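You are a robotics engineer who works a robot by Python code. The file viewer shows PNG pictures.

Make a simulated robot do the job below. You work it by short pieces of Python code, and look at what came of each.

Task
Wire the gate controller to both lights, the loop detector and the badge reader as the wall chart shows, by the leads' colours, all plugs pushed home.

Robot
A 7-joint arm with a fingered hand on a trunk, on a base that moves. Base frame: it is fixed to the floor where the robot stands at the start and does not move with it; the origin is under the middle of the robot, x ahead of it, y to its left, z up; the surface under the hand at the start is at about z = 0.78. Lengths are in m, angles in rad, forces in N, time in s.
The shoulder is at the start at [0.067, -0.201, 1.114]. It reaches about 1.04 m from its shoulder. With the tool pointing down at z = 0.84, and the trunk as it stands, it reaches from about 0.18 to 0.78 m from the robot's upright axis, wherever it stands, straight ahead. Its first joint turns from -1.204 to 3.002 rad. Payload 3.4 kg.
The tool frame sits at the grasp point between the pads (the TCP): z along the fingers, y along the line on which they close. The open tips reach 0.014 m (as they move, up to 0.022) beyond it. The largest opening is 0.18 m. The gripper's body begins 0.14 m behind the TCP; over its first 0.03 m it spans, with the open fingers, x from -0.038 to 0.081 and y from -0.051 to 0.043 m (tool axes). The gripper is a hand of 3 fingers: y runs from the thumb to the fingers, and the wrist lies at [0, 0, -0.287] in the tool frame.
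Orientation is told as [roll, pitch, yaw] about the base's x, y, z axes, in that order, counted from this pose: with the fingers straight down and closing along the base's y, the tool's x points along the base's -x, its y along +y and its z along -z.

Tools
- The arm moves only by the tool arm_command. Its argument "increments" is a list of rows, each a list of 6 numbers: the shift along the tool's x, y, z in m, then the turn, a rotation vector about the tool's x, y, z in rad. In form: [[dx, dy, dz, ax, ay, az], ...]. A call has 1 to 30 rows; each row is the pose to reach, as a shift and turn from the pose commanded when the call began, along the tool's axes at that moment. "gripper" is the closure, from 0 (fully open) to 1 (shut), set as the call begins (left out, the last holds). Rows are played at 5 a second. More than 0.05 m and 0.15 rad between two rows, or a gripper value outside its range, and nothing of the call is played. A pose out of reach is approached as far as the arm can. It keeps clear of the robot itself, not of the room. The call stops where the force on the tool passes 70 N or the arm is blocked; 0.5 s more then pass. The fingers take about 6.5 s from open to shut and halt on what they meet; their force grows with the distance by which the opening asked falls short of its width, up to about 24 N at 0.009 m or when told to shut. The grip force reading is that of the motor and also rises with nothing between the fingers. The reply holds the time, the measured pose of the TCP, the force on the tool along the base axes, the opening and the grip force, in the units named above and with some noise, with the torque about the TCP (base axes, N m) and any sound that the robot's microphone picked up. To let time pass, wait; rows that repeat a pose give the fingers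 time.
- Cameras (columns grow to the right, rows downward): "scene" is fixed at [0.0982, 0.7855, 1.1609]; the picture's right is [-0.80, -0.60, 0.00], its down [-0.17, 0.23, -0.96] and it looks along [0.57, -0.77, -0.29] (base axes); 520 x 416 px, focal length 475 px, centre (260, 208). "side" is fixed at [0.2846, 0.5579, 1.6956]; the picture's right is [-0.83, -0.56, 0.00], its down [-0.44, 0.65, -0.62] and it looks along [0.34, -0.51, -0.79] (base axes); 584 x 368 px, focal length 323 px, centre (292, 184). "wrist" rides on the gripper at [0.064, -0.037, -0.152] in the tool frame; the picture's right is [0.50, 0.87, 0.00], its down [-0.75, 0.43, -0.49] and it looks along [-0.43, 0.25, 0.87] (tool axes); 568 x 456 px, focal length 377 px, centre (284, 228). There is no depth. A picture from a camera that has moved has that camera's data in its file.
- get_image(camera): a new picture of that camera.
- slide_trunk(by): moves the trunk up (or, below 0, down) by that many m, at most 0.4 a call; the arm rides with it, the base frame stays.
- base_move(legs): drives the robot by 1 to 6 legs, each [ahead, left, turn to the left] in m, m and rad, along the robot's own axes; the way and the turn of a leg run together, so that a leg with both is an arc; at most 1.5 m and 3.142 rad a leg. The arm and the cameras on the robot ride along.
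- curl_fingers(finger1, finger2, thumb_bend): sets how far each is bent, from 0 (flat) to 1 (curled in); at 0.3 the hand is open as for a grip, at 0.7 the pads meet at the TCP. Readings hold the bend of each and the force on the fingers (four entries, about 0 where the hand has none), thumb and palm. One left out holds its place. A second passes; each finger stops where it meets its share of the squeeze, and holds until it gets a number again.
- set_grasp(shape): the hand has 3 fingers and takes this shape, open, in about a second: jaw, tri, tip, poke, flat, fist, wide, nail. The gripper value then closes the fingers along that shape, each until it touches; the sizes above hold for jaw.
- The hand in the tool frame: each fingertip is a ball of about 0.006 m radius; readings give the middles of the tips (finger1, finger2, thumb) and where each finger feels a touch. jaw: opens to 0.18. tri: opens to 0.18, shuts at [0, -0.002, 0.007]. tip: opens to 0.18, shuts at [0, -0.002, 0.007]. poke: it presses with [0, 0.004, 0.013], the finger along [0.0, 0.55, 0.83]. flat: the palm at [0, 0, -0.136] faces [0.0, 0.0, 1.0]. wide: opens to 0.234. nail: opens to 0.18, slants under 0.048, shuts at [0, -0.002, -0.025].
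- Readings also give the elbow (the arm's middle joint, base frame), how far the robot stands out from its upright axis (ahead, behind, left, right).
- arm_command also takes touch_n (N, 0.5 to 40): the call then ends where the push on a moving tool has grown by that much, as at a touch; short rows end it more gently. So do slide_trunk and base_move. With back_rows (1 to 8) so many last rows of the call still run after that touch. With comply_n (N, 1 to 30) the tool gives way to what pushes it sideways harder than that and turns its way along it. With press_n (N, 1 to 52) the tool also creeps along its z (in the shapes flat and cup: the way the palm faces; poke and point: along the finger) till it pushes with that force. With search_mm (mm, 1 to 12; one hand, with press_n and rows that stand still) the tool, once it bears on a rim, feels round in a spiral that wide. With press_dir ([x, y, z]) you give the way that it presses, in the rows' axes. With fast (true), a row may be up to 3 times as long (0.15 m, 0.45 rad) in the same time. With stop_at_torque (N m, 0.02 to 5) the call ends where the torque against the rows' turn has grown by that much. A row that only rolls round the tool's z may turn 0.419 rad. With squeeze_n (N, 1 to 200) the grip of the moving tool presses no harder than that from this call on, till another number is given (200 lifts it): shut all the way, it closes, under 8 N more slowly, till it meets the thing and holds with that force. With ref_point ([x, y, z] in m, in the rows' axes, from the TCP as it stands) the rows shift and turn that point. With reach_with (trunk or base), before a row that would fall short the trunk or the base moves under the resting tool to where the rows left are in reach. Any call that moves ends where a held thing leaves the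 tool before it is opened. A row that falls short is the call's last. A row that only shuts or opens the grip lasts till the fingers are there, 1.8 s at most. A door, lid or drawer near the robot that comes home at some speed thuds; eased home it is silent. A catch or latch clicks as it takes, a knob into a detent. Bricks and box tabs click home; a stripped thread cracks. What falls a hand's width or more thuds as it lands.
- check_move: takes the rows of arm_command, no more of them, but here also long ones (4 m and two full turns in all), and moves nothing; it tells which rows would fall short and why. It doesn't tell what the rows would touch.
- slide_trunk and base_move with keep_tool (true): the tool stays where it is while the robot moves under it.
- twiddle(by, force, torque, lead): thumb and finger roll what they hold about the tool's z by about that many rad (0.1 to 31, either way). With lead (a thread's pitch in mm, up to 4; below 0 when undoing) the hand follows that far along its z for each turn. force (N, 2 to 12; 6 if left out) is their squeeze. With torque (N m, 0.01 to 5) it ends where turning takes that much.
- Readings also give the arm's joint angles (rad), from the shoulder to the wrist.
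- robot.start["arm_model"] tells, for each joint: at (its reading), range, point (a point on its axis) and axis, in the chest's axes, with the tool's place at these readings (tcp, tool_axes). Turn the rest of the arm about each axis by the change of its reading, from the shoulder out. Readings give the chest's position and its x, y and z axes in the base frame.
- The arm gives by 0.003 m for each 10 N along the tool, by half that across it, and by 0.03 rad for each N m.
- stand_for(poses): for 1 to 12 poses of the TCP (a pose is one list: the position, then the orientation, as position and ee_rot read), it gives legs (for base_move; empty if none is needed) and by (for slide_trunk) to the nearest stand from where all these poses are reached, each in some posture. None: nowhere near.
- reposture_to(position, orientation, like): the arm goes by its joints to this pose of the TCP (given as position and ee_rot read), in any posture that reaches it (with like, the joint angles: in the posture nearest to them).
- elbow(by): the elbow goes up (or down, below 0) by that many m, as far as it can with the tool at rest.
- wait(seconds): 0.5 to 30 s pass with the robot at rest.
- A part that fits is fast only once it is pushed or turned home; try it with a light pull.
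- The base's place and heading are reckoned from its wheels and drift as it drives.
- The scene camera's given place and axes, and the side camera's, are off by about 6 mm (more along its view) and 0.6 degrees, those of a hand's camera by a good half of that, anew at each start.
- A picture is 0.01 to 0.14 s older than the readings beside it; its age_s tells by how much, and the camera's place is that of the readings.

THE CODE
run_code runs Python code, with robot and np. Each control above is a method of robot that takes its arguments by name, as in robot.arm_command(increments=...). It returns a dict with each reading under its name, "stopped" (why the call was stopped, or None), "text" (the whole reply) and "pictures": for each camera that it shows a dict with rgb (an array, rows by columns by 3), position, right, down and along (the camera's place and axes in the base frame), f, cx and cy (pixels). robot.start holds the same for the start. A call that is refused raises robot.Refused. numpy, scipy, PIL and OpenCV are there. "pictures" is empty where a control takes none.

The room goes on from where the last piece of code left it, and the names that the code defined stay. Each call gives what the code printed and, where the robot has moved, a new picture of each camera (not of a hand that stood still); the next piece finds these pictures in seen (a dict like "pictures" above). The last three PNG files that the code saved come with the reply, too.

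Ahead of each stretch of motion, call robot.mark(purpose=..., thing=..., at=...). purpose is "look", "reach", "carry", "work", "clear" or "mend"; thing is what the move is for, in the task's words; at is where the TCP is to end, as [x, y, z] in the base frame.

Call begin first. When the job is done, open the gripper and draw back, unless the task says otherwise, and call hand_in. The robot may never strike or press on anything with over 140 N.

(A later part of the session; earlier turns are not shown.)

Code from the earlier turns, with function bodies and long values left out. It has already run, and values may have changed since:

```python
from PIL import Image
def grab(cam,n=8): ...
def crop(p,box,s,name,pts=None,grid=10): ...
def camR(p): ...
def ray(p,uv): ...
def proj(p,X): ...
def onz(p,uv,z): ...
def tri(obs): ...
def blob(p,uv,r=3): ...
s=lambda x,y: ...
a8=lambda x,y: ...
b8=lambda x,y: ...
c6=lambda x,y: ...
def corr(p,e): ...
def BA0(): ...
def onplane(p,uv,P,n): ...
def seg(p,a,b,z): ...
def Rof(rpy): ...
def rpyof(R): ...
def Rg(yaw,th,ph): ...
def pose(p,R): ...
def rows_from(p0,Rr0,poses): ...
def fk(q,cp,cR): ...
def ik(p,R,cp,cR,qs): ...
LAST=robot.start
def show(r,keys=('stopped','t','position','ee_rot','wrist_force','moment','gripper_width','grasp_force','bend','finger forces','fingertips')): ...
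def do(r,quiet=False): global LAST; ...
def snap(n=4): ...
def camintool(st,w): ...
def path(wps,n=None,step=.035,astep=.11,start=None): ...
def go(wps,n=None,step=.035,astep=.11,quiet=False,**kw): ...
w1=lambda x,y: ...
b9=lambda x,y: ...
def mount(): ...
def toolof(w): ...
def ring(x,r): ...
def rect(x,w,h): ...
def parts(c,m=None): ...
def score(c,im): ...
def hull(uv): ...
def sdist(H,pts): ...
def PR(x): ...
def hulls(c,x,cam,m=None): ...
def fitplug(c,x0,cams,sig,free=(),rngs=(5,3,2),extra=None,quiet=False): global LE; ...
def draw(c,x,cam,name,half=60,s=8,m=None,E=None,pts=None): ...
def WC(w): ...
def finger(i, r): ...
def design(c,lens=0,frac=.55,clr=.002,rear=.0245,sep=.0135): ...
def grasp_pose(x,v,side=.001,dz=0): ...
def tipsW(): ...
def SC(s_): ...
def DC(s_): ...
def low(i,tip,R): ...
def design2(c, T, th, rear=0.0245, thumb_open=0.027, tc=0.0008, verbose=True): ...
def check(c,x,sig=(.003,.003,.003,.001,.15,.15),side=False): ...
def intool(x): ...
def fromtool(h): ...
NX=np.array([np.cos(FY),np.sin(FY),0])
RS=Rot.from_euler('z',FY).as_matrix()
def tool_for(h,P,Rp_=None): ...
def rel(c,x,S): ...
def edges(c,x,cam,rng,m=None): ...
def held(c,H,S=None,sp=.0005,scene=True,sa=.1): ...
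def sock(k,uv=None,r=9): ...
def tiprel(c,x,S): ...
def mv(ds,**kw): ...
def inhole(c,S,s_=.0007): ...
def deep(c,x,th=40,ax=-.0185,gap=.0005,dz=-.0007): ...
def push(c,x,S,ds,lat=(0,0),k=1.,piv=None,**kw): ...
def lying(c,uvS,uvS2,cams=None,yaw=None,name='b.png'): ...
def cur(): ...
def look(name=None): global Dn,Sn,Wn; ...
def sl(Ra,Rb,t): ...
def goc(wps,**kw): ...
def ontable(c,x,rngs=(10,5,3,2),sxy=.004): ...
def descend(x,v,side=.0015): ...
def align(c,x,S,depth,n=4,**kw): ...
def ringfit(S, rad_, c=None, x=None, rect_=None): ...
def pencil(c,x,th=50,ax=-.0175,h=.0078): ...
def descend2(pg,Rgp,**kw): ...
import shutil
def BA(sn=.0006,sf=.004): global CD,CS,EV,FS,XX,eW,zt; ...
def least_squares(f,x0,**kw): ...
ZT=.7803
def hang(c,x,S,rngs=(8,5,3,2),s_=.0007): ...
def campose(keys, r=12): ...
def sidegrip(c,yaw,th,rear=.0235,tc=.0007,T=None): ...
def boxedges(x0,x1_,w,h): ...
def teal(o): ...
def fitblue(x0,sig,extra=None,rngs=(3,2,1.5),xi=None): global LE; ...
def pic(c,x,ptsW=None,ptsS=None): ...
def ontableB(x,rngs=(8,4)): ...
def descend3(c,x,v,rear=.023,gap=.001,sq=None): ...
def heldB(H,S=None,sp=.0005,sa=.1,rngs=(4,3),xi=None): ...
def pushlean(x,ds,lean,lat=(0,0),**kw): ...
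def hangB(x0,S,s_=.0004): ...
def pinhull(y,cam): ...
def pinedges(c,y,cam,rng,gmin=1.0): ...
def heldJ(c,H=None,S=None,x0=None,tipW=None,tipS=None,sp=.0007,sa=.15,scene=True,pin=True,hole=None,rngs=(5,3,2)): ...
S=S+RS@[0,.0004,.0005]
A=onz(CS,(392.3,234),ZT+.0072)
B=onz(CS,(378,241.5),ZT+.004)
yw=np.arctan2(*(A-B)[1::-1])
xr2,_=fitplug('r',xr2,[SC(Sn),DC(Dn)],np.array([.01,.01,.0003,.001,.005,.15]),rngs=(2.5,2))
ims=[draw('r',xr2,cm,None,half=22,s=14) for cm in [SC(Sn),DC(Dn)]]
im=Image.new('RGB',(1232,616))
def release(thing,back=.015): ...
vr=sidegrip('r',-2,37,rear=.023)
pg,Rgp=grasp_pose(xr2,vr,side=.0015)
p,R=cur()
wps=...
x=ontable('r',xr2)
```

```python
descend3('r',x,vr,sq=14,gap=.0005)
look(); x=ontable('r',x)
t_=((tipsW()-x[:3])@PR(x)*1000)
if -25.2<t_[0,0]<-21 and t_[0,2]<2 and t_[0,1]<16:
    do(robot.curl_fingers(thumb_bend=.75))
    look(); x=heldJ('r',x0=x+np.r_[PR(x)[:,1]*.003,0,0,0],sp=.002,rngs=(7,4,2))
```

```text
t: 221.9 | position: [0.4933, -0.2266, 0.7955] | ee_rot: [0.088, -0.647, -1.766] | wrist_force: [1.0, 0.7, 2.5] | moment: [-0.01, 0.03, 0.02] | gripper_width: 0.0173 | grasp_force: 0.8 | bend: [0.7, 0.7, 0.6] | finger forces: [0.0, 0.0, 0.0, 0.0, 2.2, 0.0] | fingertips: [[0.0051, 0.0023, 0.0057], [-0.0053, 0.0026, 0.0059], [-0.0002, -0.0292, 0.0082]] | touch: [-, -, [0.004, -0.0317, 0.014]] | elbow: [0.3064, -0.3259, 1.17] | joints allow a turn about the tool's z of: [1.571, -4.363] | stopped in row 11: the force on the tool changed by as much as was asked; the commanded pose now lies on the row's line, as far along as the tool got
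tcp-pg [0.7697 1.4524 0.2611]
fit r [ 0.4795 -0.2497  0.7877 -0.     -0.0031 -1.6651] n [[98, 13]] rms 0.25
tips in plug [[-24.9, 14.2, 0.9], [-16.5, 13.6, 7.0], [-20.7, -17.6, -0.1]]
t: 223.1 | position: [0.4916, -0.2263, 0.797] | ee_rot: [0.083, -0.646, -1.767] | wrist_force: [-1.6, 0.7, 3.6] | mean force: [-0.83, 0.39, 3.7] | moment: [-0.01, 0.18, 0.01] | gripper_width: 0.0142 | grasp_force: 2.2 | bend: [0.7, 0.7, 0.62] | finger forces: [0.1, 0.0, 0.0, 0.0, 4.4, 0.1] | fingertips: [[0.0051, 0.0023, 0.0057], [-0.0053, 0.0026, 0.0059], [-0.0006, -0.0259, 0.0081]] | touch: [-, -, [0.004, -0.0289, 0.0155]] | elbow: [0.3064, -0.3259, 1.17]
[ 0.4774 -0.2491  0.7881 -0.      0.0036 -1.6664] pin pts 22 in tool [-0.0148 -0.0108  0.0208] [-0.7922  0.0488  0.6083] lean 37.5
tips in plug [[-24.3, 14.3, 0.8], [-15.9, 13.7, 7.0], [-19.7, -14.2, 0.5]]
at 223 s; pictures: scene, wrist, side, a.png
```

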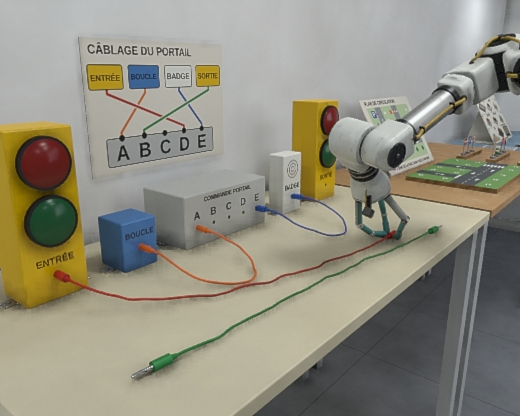

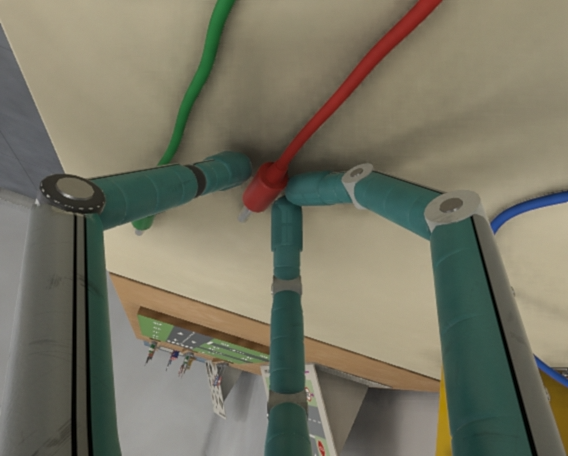

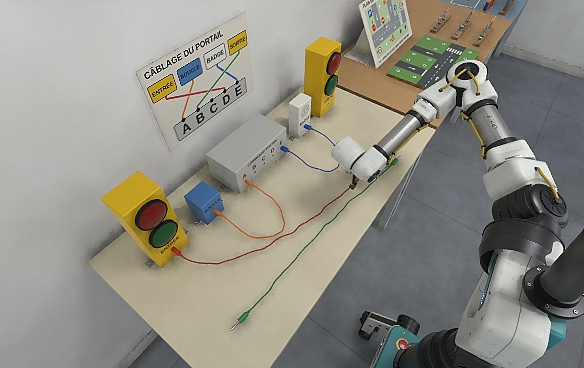

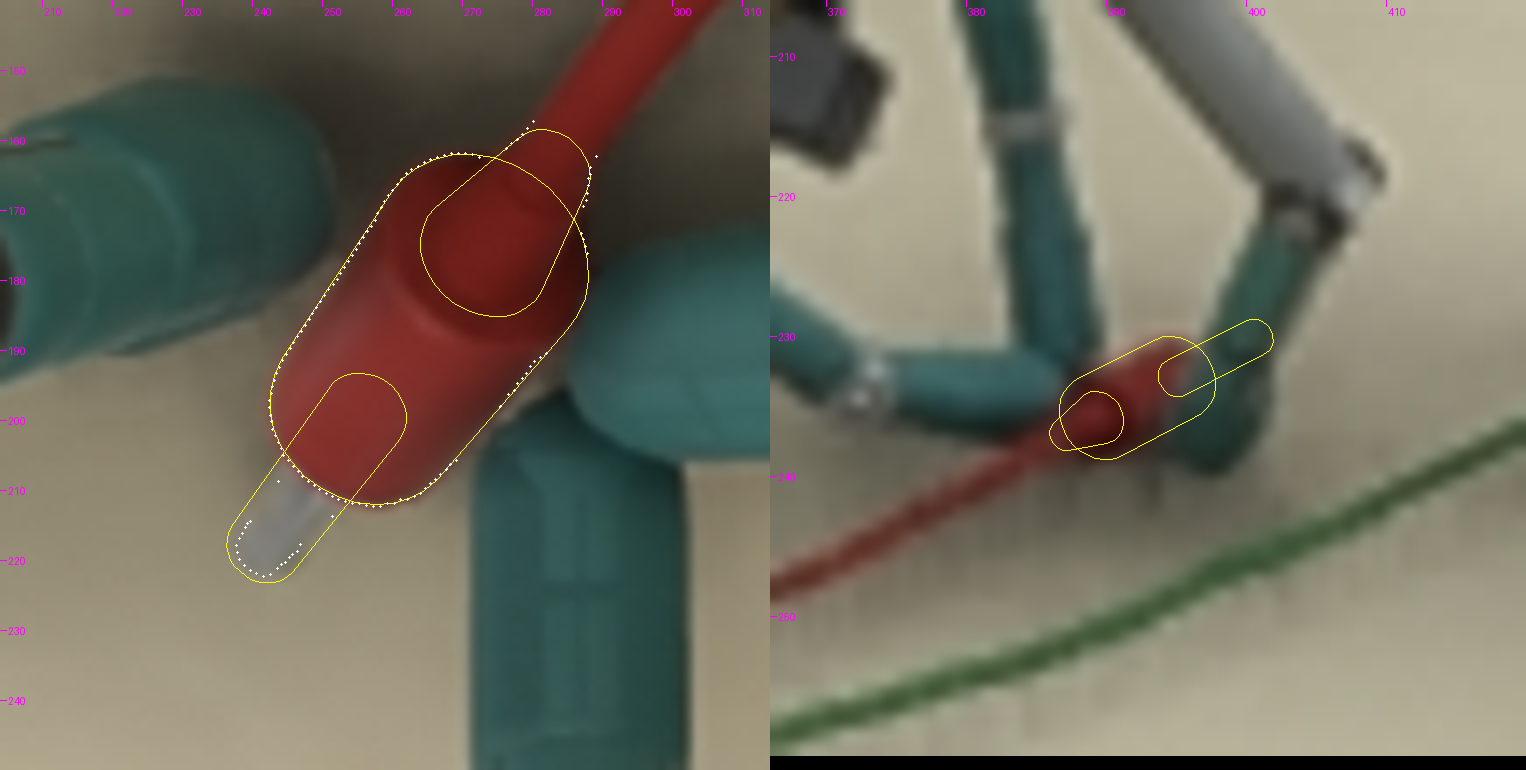

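```python
p,R=cur(); go([(p+PR(x)@[.0012,-.001,0]+[0,0,.001],R)],n=1)
do(robot.curl_fingers(finger1=.73,finger2=.722,thumb_bend=.76))
look(); x=heldJ('r',x0=x,sp=.002,rngs=(7,4,2))
```

```text
t: 223.7 | position: [0.4897, -0.2276, 0.7961] | ee_rot: [0.087, -0.646, -1.766] | wrist_force: [-0.8, 0.8, 1.7] | moment: [0.02, 0.05, -0.02] | gripper_width: 0.0136 | grasp_force: 0.9 | bend: [0.7, 0.7, 0.63] | finger forces: [0.1, 0.0, 0.1, 0.0, 2.0, 0.0] | fingertips: [[0.0051, 0.0023, 0.0057], [-0.0053, 0.0026, 0.0059], [0.0009, -0.0255, 0.0073]] | touch: [-, -, [0.0039, -0.0283, 0.0149]] | elbow: [0.3013, -0.3289, 1.1715] | joints allow a turn about the tool's z of: [1.571, -4.363]
t: 224.9 | position: [0.4895, -0.2275, 0.7962] | ee_rot: [0.088, -0.645, -1.768] | wrist_force: [0.0, 0.0, -0.1] | mean force: [-0.14, -0.02, 0.81] | moment: [0.03, -0.01, 0.0] | gripper_width: 0.0084 | grasp_force: 6.6 | bend: [0.71, 0.7, 0.64] | finger forces: [7.3, 0.0, 0.0, 0.0, 6.1, 0.1] | fingertips: [[0.0043, 0.0015, 0.0051], [-0.0053, 0.0026, 0.0059], [-0.0004, -0.0199, 0.0078]] | touch: [[0.0034, 0.0002, 0.0054], -, [0.0007, -0.0155, 0.0079]] | elbow: [0.3036, -0.3283, 1.1712]
[ 0.4787 -0.2482  0.788  -0.      0.0234 -1.6647] pin pts 30 in tool [-0.0127 -0.0086  0.0191] [-0.7802  0.0482  0.6236] lean 38.6
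tips in plug [[-21.5, 11.1, 1.1], [-13.4, 11.4, 6.5], [-17.1, -10.5, 0.4]]
at 225 s; pictures: scene, wrist, side, a.png
```

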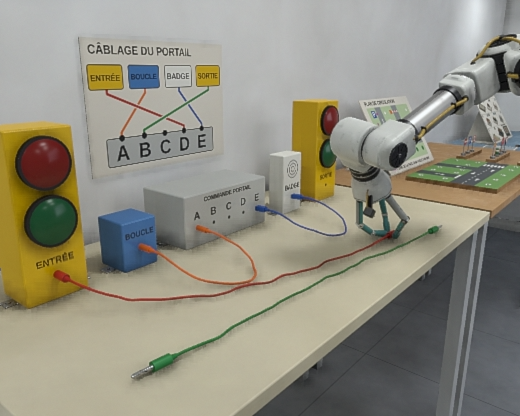

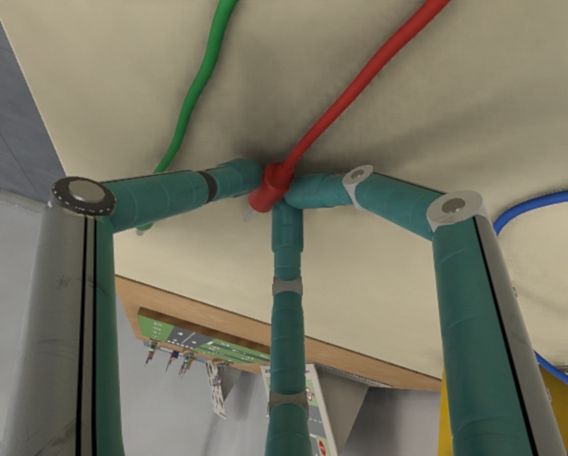

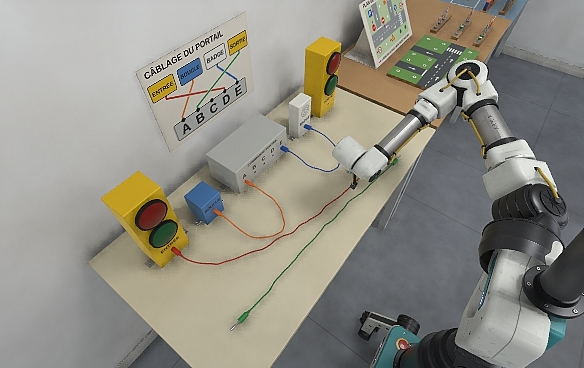

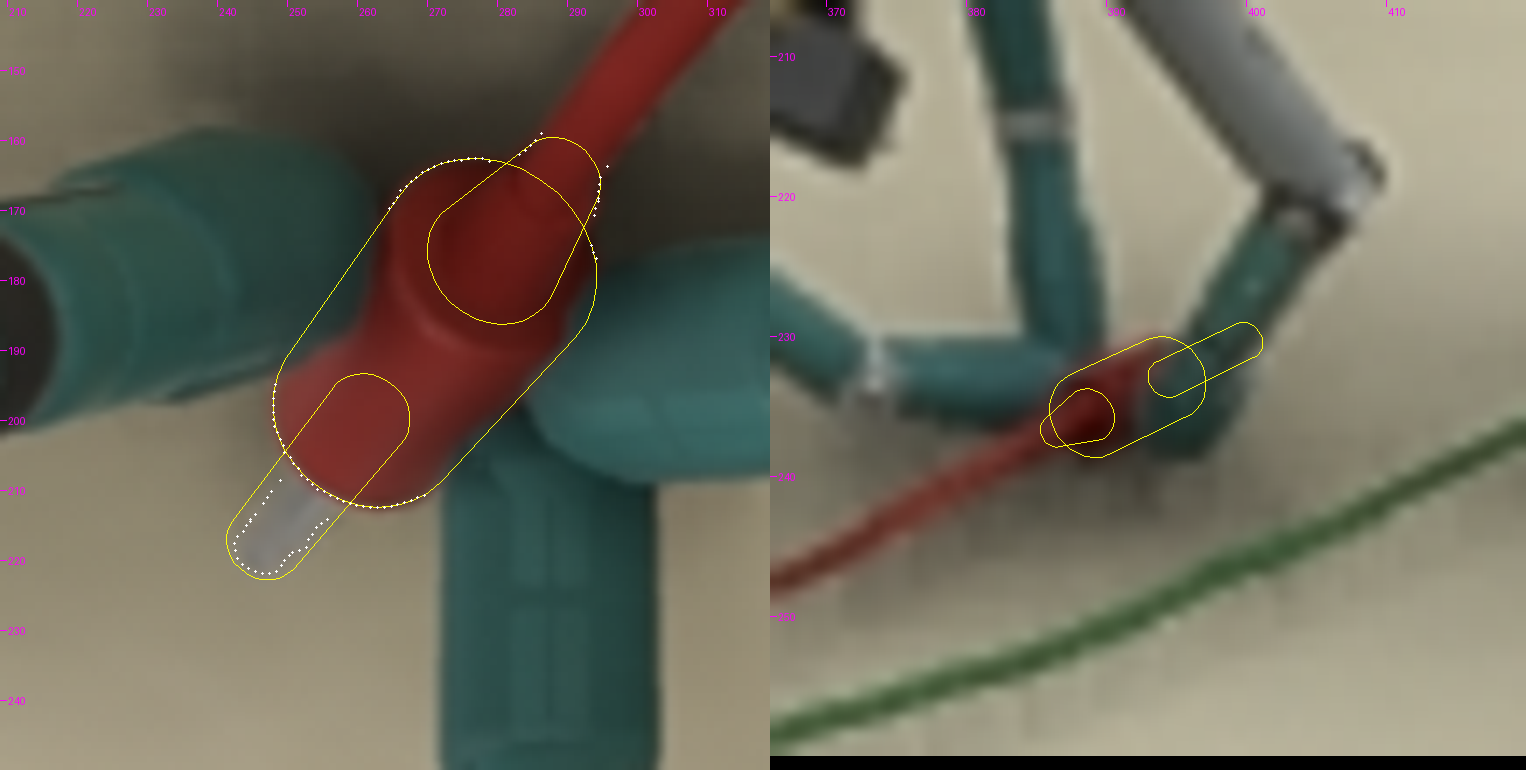

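```python
do(robot.curl_fingers(finger2=.73))
look(); x=heldJ('r',x0=x,sp=.002,rngs=(7,4,2))
```

```text
t: 226.0 | position: [0.4896, -0.2274, 0.7962] | ee_rot: [0.087, -0.647, -1.766] | wrist_force: [-0.6, -0.7, 0.0] | mean force: [0.08, 0.08, 0.1] | moment: [-0.03, 0.0, 0.02] | gripper_width: 0.0089 | grasp_force: 2.5 | bend: [0.71, 0.7, 0.64] | finger forces: [0.1, 0.0, 0.0, 0.0, 4.8, 0.1] | fingertips: [[0.0038, 0.004, 0.0045], [-0.0054, 0.0026, 0.0046], [-0.0004, -0.0199, 0.0078]] | touch: [-, -, [-0.0009, -0.0168, 0.0076]] | elbow: [0.3036, -0.3283, 1.1712]
[ 0.4786 -0.2469  0.7892 -0.0001  0.0201 -1.6862] pin pts 24 in tool [-0.0124 -0.0088  0.0175] [-0.7832  0.0262  0.6212] lean 38.4
tips in plug [[-20.5, 13.3, 1.1], [-13.2, 11.4, 6.6], [-15.7, -10.6, -0.6]]
at 226 s; pictures: scene, wrist, side, a.png
```

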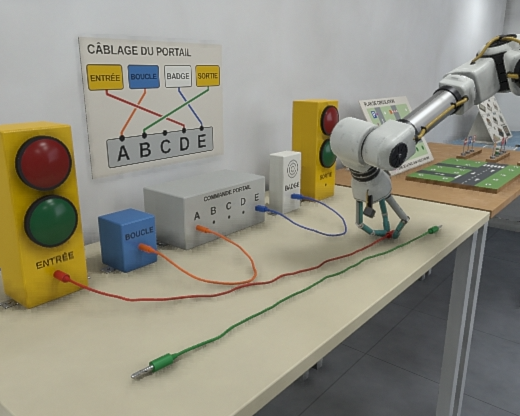

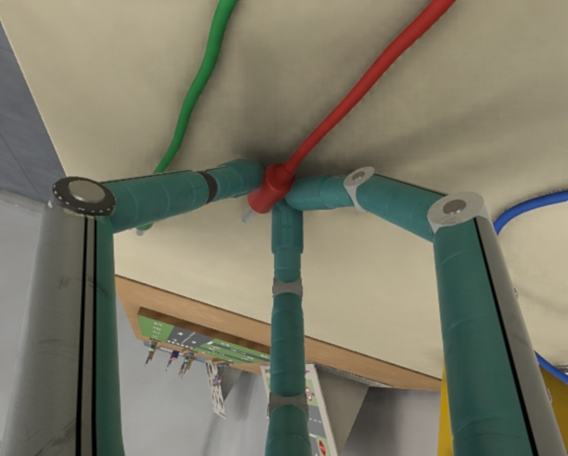

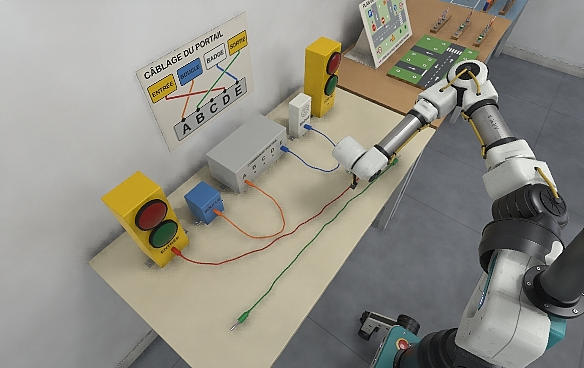

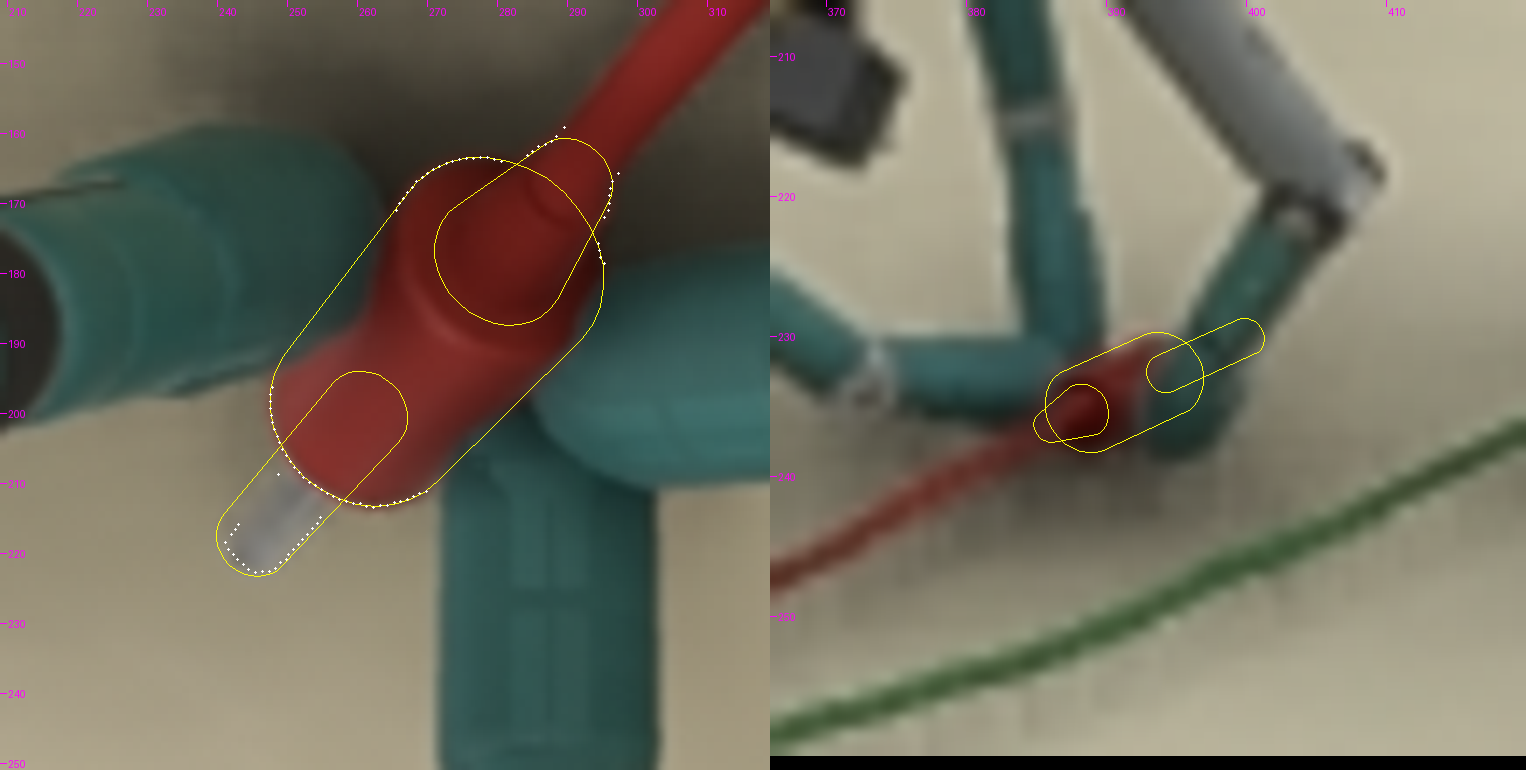

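```python
do(robot.curl_fingers(thumb_bend=.78))
look(); x=heldJ('r',x0=x,sp=.002,rngs=(7,4,2))
```

```text
t: 227.0 | position: [0.4896, -0.2274, 0.7962] | ee_rot: [0.09, -0.646, -1.768] | wrist_force: [-0.7, -0.8, -0.2] | mean force: [0.38, -0.05, 0.06] | moment: [0.01, -0.03, 0.02] | gripper_width: 0.0076 | grasp_force: 9.0 | bend: [0.71, 0.7, 0.65] | finger forces: [9.0, 0.0, 0.1, 0.1, 8.9, 0.0] | fingertips: [[0.0038, 0.004, 0.0045], [-0.0054, 0.0026, 0.0046], [-0.0001, -0.0186, 0.0066]] | touch: [[0.0037, 0.0005, 0.0049], -, [-0.0001, -0.0154, 0.0077]] | elbow: [0.3036, -0.3283, 1.1712]
[ 0.48   -0.2471  0.7891 -0.0001  0.0001 -1.6501] pin pts 30 in tool [-0.0124 -0.0075  0.0175] [-0.7928  0.0638  0.6061] lean 37.3
tips in plug [[-20.0, 12.7, 1.4], [-12.7, 10.5, 6.8], [-17.1, -10.1, 0.5]]
at 227 s; pictures: scene, wrist, side, a.png
```

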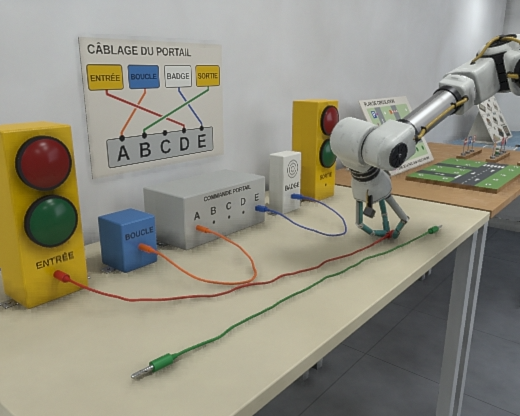

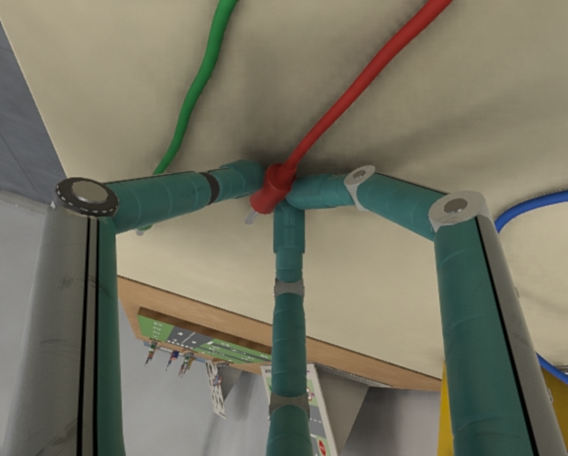

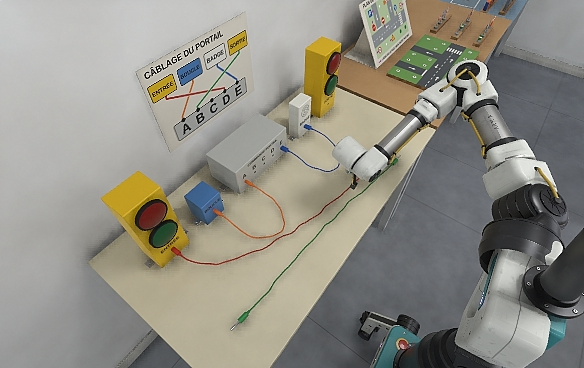

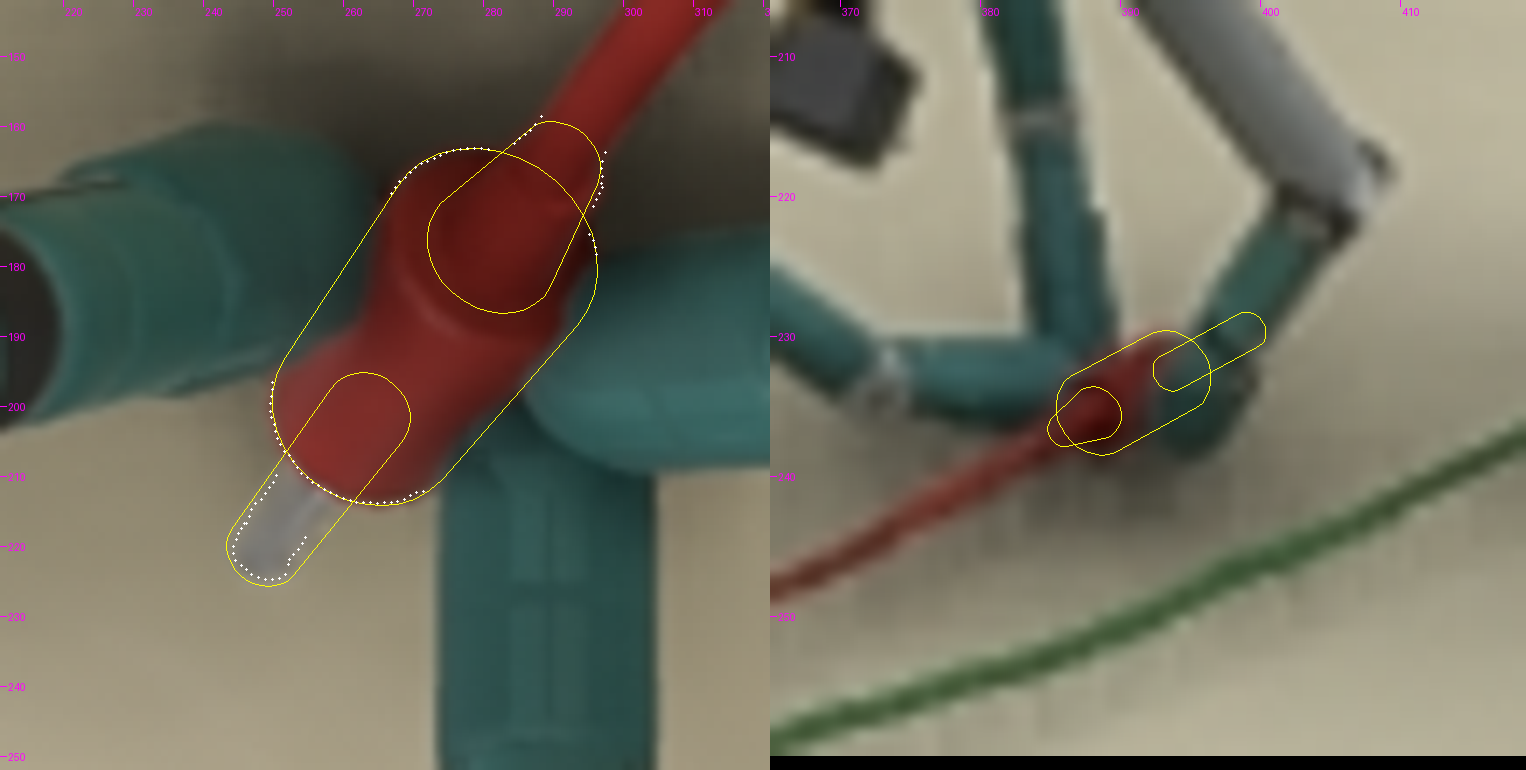

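```python
x[:3]=onz(WC(Wn),proj(WC(Wn),x[:3]),.7883); H=intool(x); print(H[0]); p,R=cur(); pE,RE=tool_for(H,XX['D']-NX*.054)
robot.mark(purpose="carry",thing="red lead's plug to socket D of the gate controller",at=[float(a) for a in pE])
r=goc([(p+[0,0,.007],R),(p+[.002,.003,.024],sl(R,RE,.02)),(np.array([.535,-.17,.85]),sl(R,RE,.4)),(np.array([.60,-.09,.85]),sl(R,RE,.8)),(pE-NX*.04+[0,0,.004],sl(R,RE,.98)),(pE,RE)],n=20)
look(); S,uv=sock('D',r=9); x=heldJ('r',H,S,pin=False)
crop(Wn,(215,190,275,250),14,'b.png',pts=[uv])
```

```text
[-0.0131 -0.0072  0.0192]
t: 231.5 | position: [0.716, -0.0589, 0.8347] | ee_rot: [0.087, -0.647, -0.172] | wrist_force: [-0.7, -0.2, 0.1] | moment: [0.01, -0.02, -0.01] | gripper_width: 0.0077 | grasp_force: 9.0 | bend: [0.71, 0.7, 0.65] | finger forces: [8.8, 0.0, 0.0, 0.0, 8.9, 0.0] | fingertips: [[0.0056, 0.0033, 0.0053], [-0.0054, 0.0026, 0.0046], [0.0005, -0.0193, 0.0077]] | touch: [[0.003, -0.0004, 0.005], -, [0.0008, -0.0151, 0.0084]] | elbow: [0.3112, -0.3221, 1.1636] | joints allow a turn about the tool's z of: [4.712, -3.142]
D pred [241.0187 230.6629] seen [240.195 231.169] [ 0.7896 -0.0711  0.8252] d [-0.   -0.4   0.53]
[ 0.7368 -0.0683  0.8268 -0.0022 -0.0094 -0.0408] pin pts 0 in tool [-0.0132 -0.0071  0.0191] [-0.7962  0.0789  0.5999] lean 36.9
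tips in plug [[-22.4, 12.2, 0.5], [-14.1, 10.4, 7.6], [-18.7, -10.8, 0.1]]
tip rel socket mm [-22.89   0.32   1.91] front [-52.89  -0.08   1.63] roll,pitch,yaw err deg [-0.1 -0.5  0.8]
at 232 s; pictures: scene, wrist, side, a.png, b.png
```

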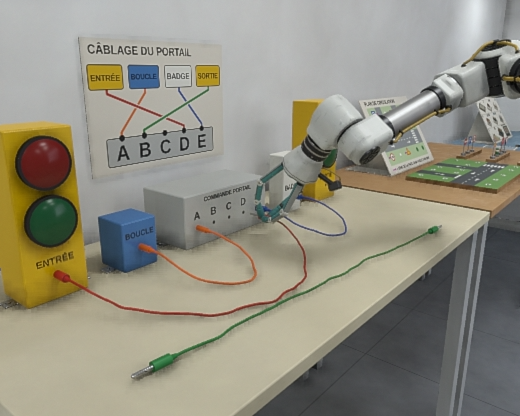

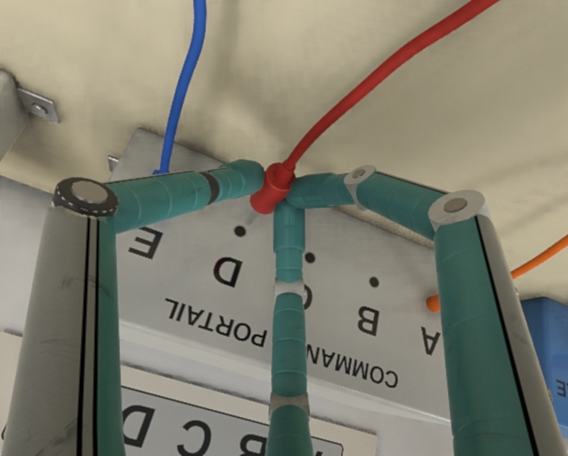

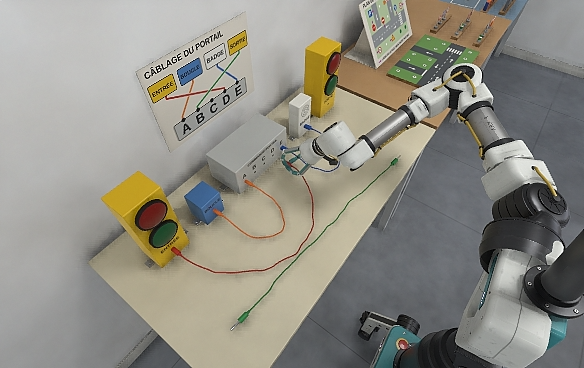

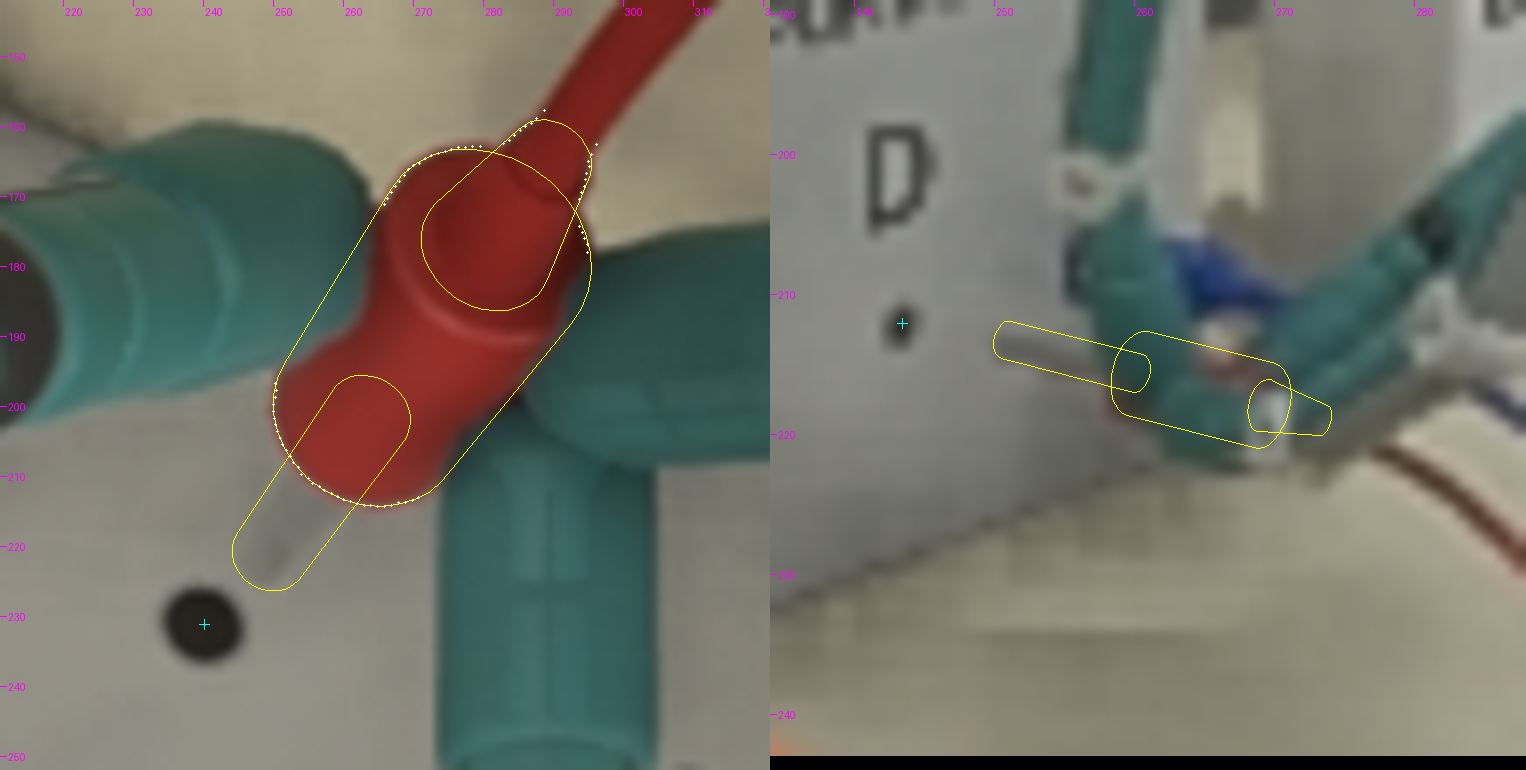

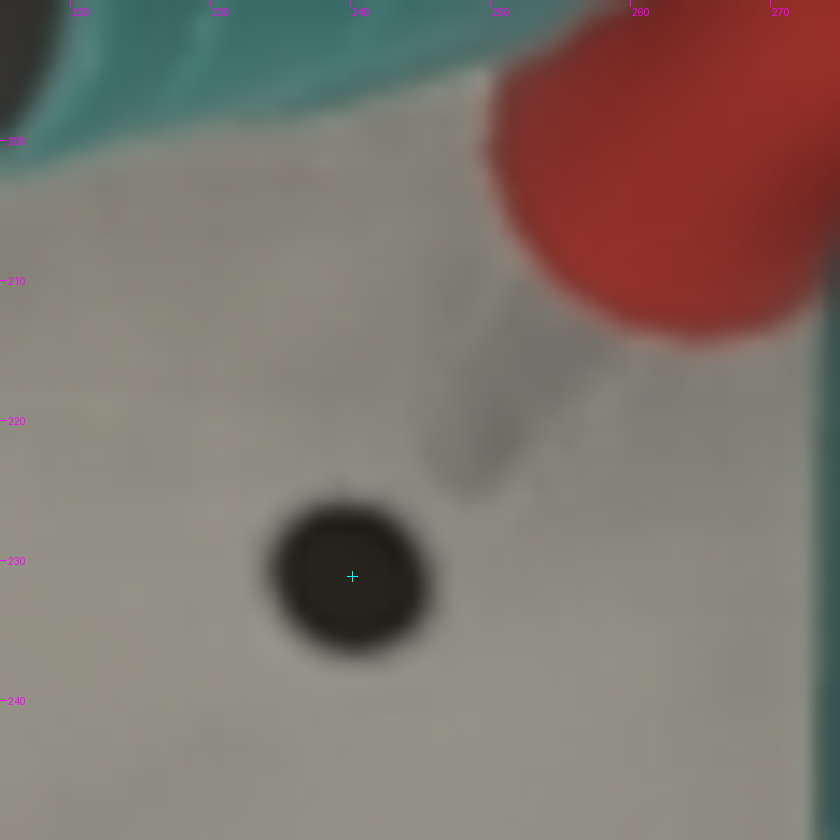

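```python
tw=(249.3,220.4); x=heldJ('r',H,S,tipW=tw,scene=False); H=intool(x)
robot.mark(purpose="work",thing="push the red plug into socket D",at=[float(a) for a in tool_for(H,S)[0]])
align('r',x,S,-.0045,n=3)
look(); x=heldJ('r',H,S,tipW=tw,scene=False); S=ringfit(S,.0037,'r',x); rel('r',x,S)
crop(Wn,(215,190,275,250),14,'b.png',pts=[proj(WC(Wn),S),tw])
```

```text
[ 0.7374 -0.0684  0.8266 -0.0022 -0.0256 -0.0519] pin pts 0 in tool [-0.0136 -0.0072  0.0196] [-0.8069  0.0689  0.5867] lean 35.9
tips in plug [[-23.1, 12.1, 1.1], [-14.7, 10.3, 8.0], [-19.1, -10.9, 0.6]]
tip rel socket mm [-22.3   -0.1    2.22] front [-52.29  -0.16   1.45] roll,pitch,yaw err deg [-0.1 -1.5  0.1]
t: 232.6 | position: [0.7333, -0.0589, 0.8337] | ee_rot: [0.091, -0.626, -0.175] | wrist_force: [0.0, -0.9, 0.1] | moment: [-0.03, -0.02, 0.03] | gripper_width: 0.0077 | grasp_force: 9.0 | bend: [0.71, 0.7, 0.65] | finger forces: [8.9, 0.0, 0.0, 0.0, 8.8, 0.1] | fingertips: [[0.0056, 0.0033, 0.0053], [-0.0054, 0.0026, 0.0046], [0.0005, -0.0193, 0.0077]] | touch: [[0.0033, -0.0004, 0.0048], -, [0.001, -0.0153, 0.0086]] | elbow: [0.3223, -0.3126, 1.1685] | joints allow a turn about the tool's z of: [3.316, -3.142]
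[ 0.756  -0.0687  0.8255  0.0023 -0.0053 -0.0509] pin pts 0 in tool [-0.0137 -0.0072  0.02  ] [-0.808   0.0703  0.585 ] lean 35.8
tips in plug [[-23.5, 12.1, 1.4], [-15.1, 10.3, 8.3], [-19.5, -10.9, 0.8]]
tip rel socket mm [-3.72  0.68  0.51] front [-33.72   0.59   0.35] roll,pitch,yaw err deg [ 0.1 -0.3  0.2]
ring n 24 rms 0.16477852167160145 mean 0.07126400930546326 [ 0.7896 -0.0721  0.8255]
tip rel socket mm [-3.72  1.73  0.17] front [-33.72   1.64   0.01] roll,pitch,yaw err deg [ 0.1 -0.3  0.2]
at 233 s; pictures: scene, wrist, side, a.png, b.png
```

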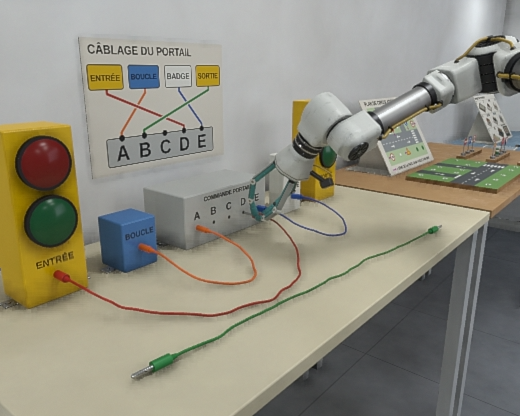

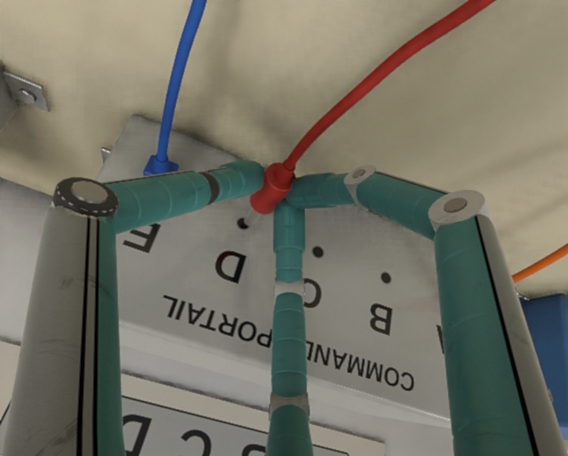

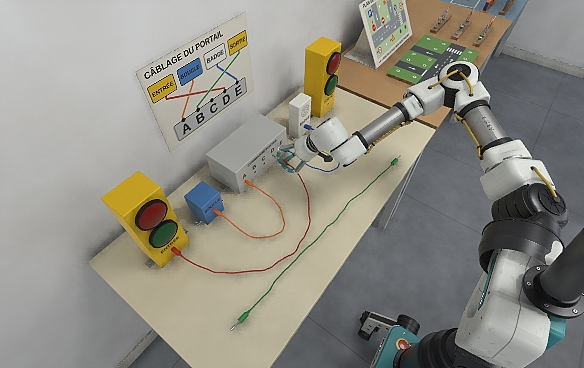

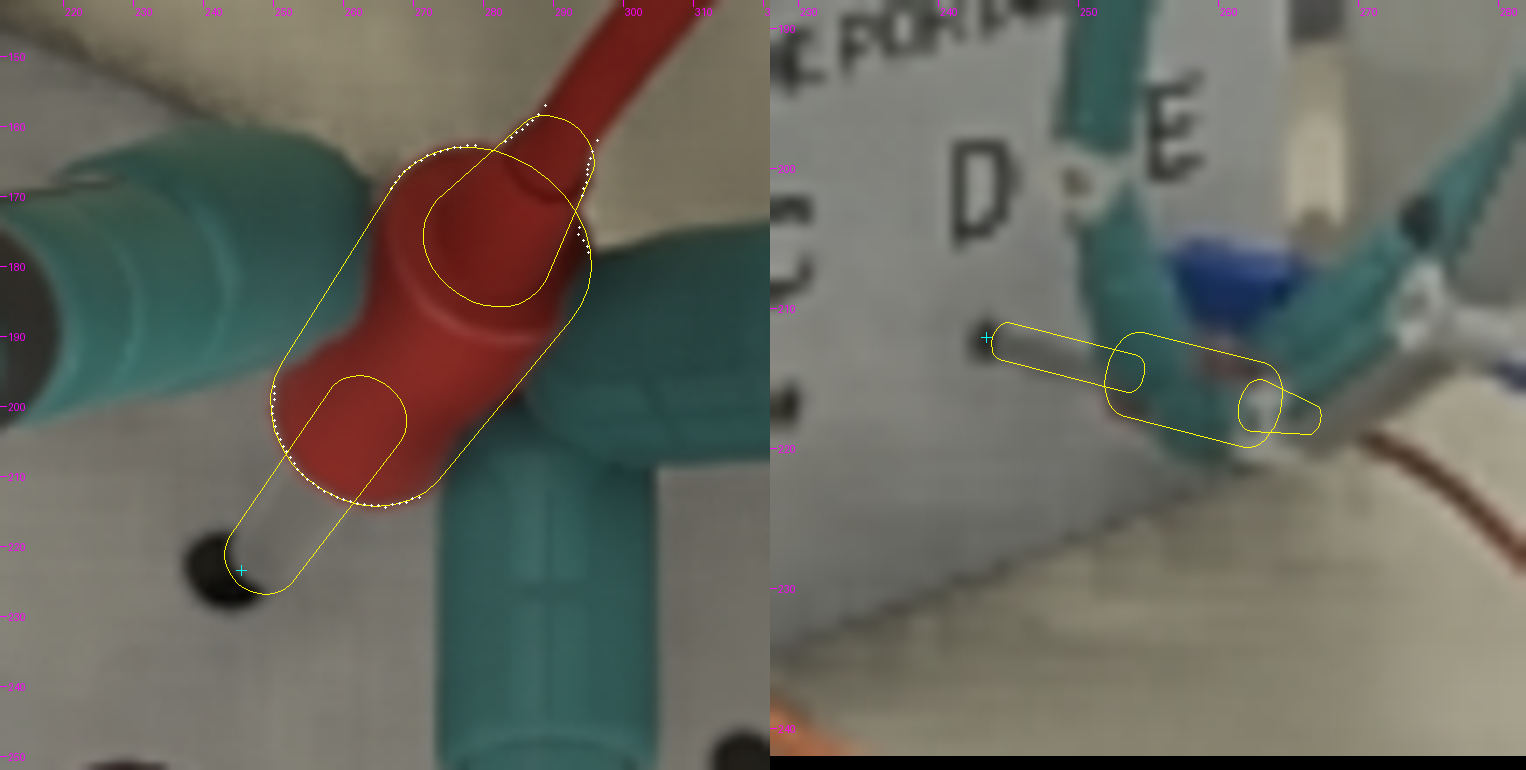

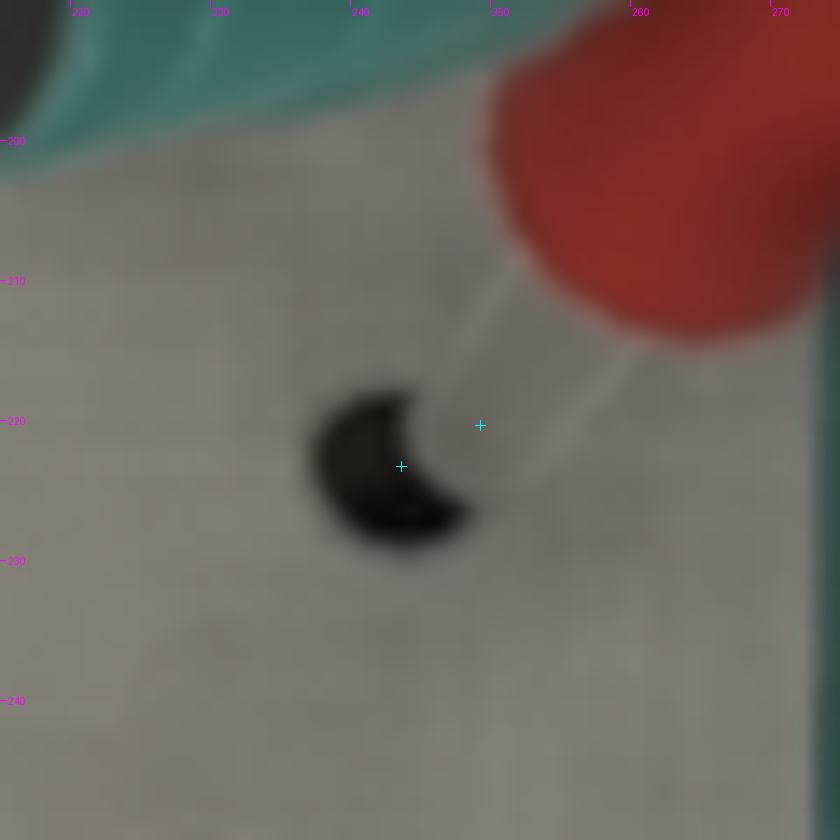

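```python
H=intool(x); push('r',x,S,[.8,2,3.2,4.5,6,8,10,12,14.5,17,19,21,23],lat=(-1.6,-.1),k=0,touch_n=6)
look(); S=XX['D']-campose('BC',r=8); x=heldJ('r',H,S,pin=False,scene=False,hole=.001)
crop(Wn,(215,190,275,250),14,'b.png',pts=[proj(WC(Wn),S)])
```

```text
t: 235.8 | position: [0.7516, -0.0599, 0.8329] | ee_rot: [0.09, -0.625, -0.176] | wrist_force: [-1.9, 0.5, 0.6] | moment: [-0.03, 0.03, -0.05] | gripper_width: 0.0077 | grasp_force: 11.9 | bend: [0.7, 0.71, 0.64] | finger forces: [8.5, 7.0, 0.1, 0.0, 9.5, 0.1] | fingertips: [[0.0055, 0.0017, 0.0051], [-0.0033, 0.003, 0.0035], [-0.0002, -0.0201, 0.0073]] | touch: [[0.0055, -0.0001, 0.0044], [-0.0014, -0.0002, 0.0079], [0.0005, -0.0163, 0.0079]] | elbow: [0.3309, -0.3045, 1.1653] | joints allow a turn about the tool's z of: [3.316, -3.142] | stopped in row 13: the force on the tool changed by as much as was asked; the commanded pose now lies on the row's line, as far along as the tool got
moved mm [16.8   0.03 -1.68] first row [ 0.  -1.6 -0.1]
cam shift mm [ 0.76 -0.07  0.08]
[ 0.7721 -0.0699  0.8236  0.003  -0.0579 -0.0432] pin pts 0 in tool [-0.0131 -0.0075  0.0198] [-0.8361  0.0841  0.5421] lean 32.8
tips in plug [[-22.7, 11.0, 2.9], [-16.1, 11.3, 9.1], [-18.6, -11.3, 2.7]]
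tip rel socket mm [13.11  0.13  0.79] front [-16.83  -0.19  -0.95] roll,pitch,yaw err deg [ 0.2 -3.3  0.6]
at 236 s; pictures: scene, wrist, side, a.png, b.png
```

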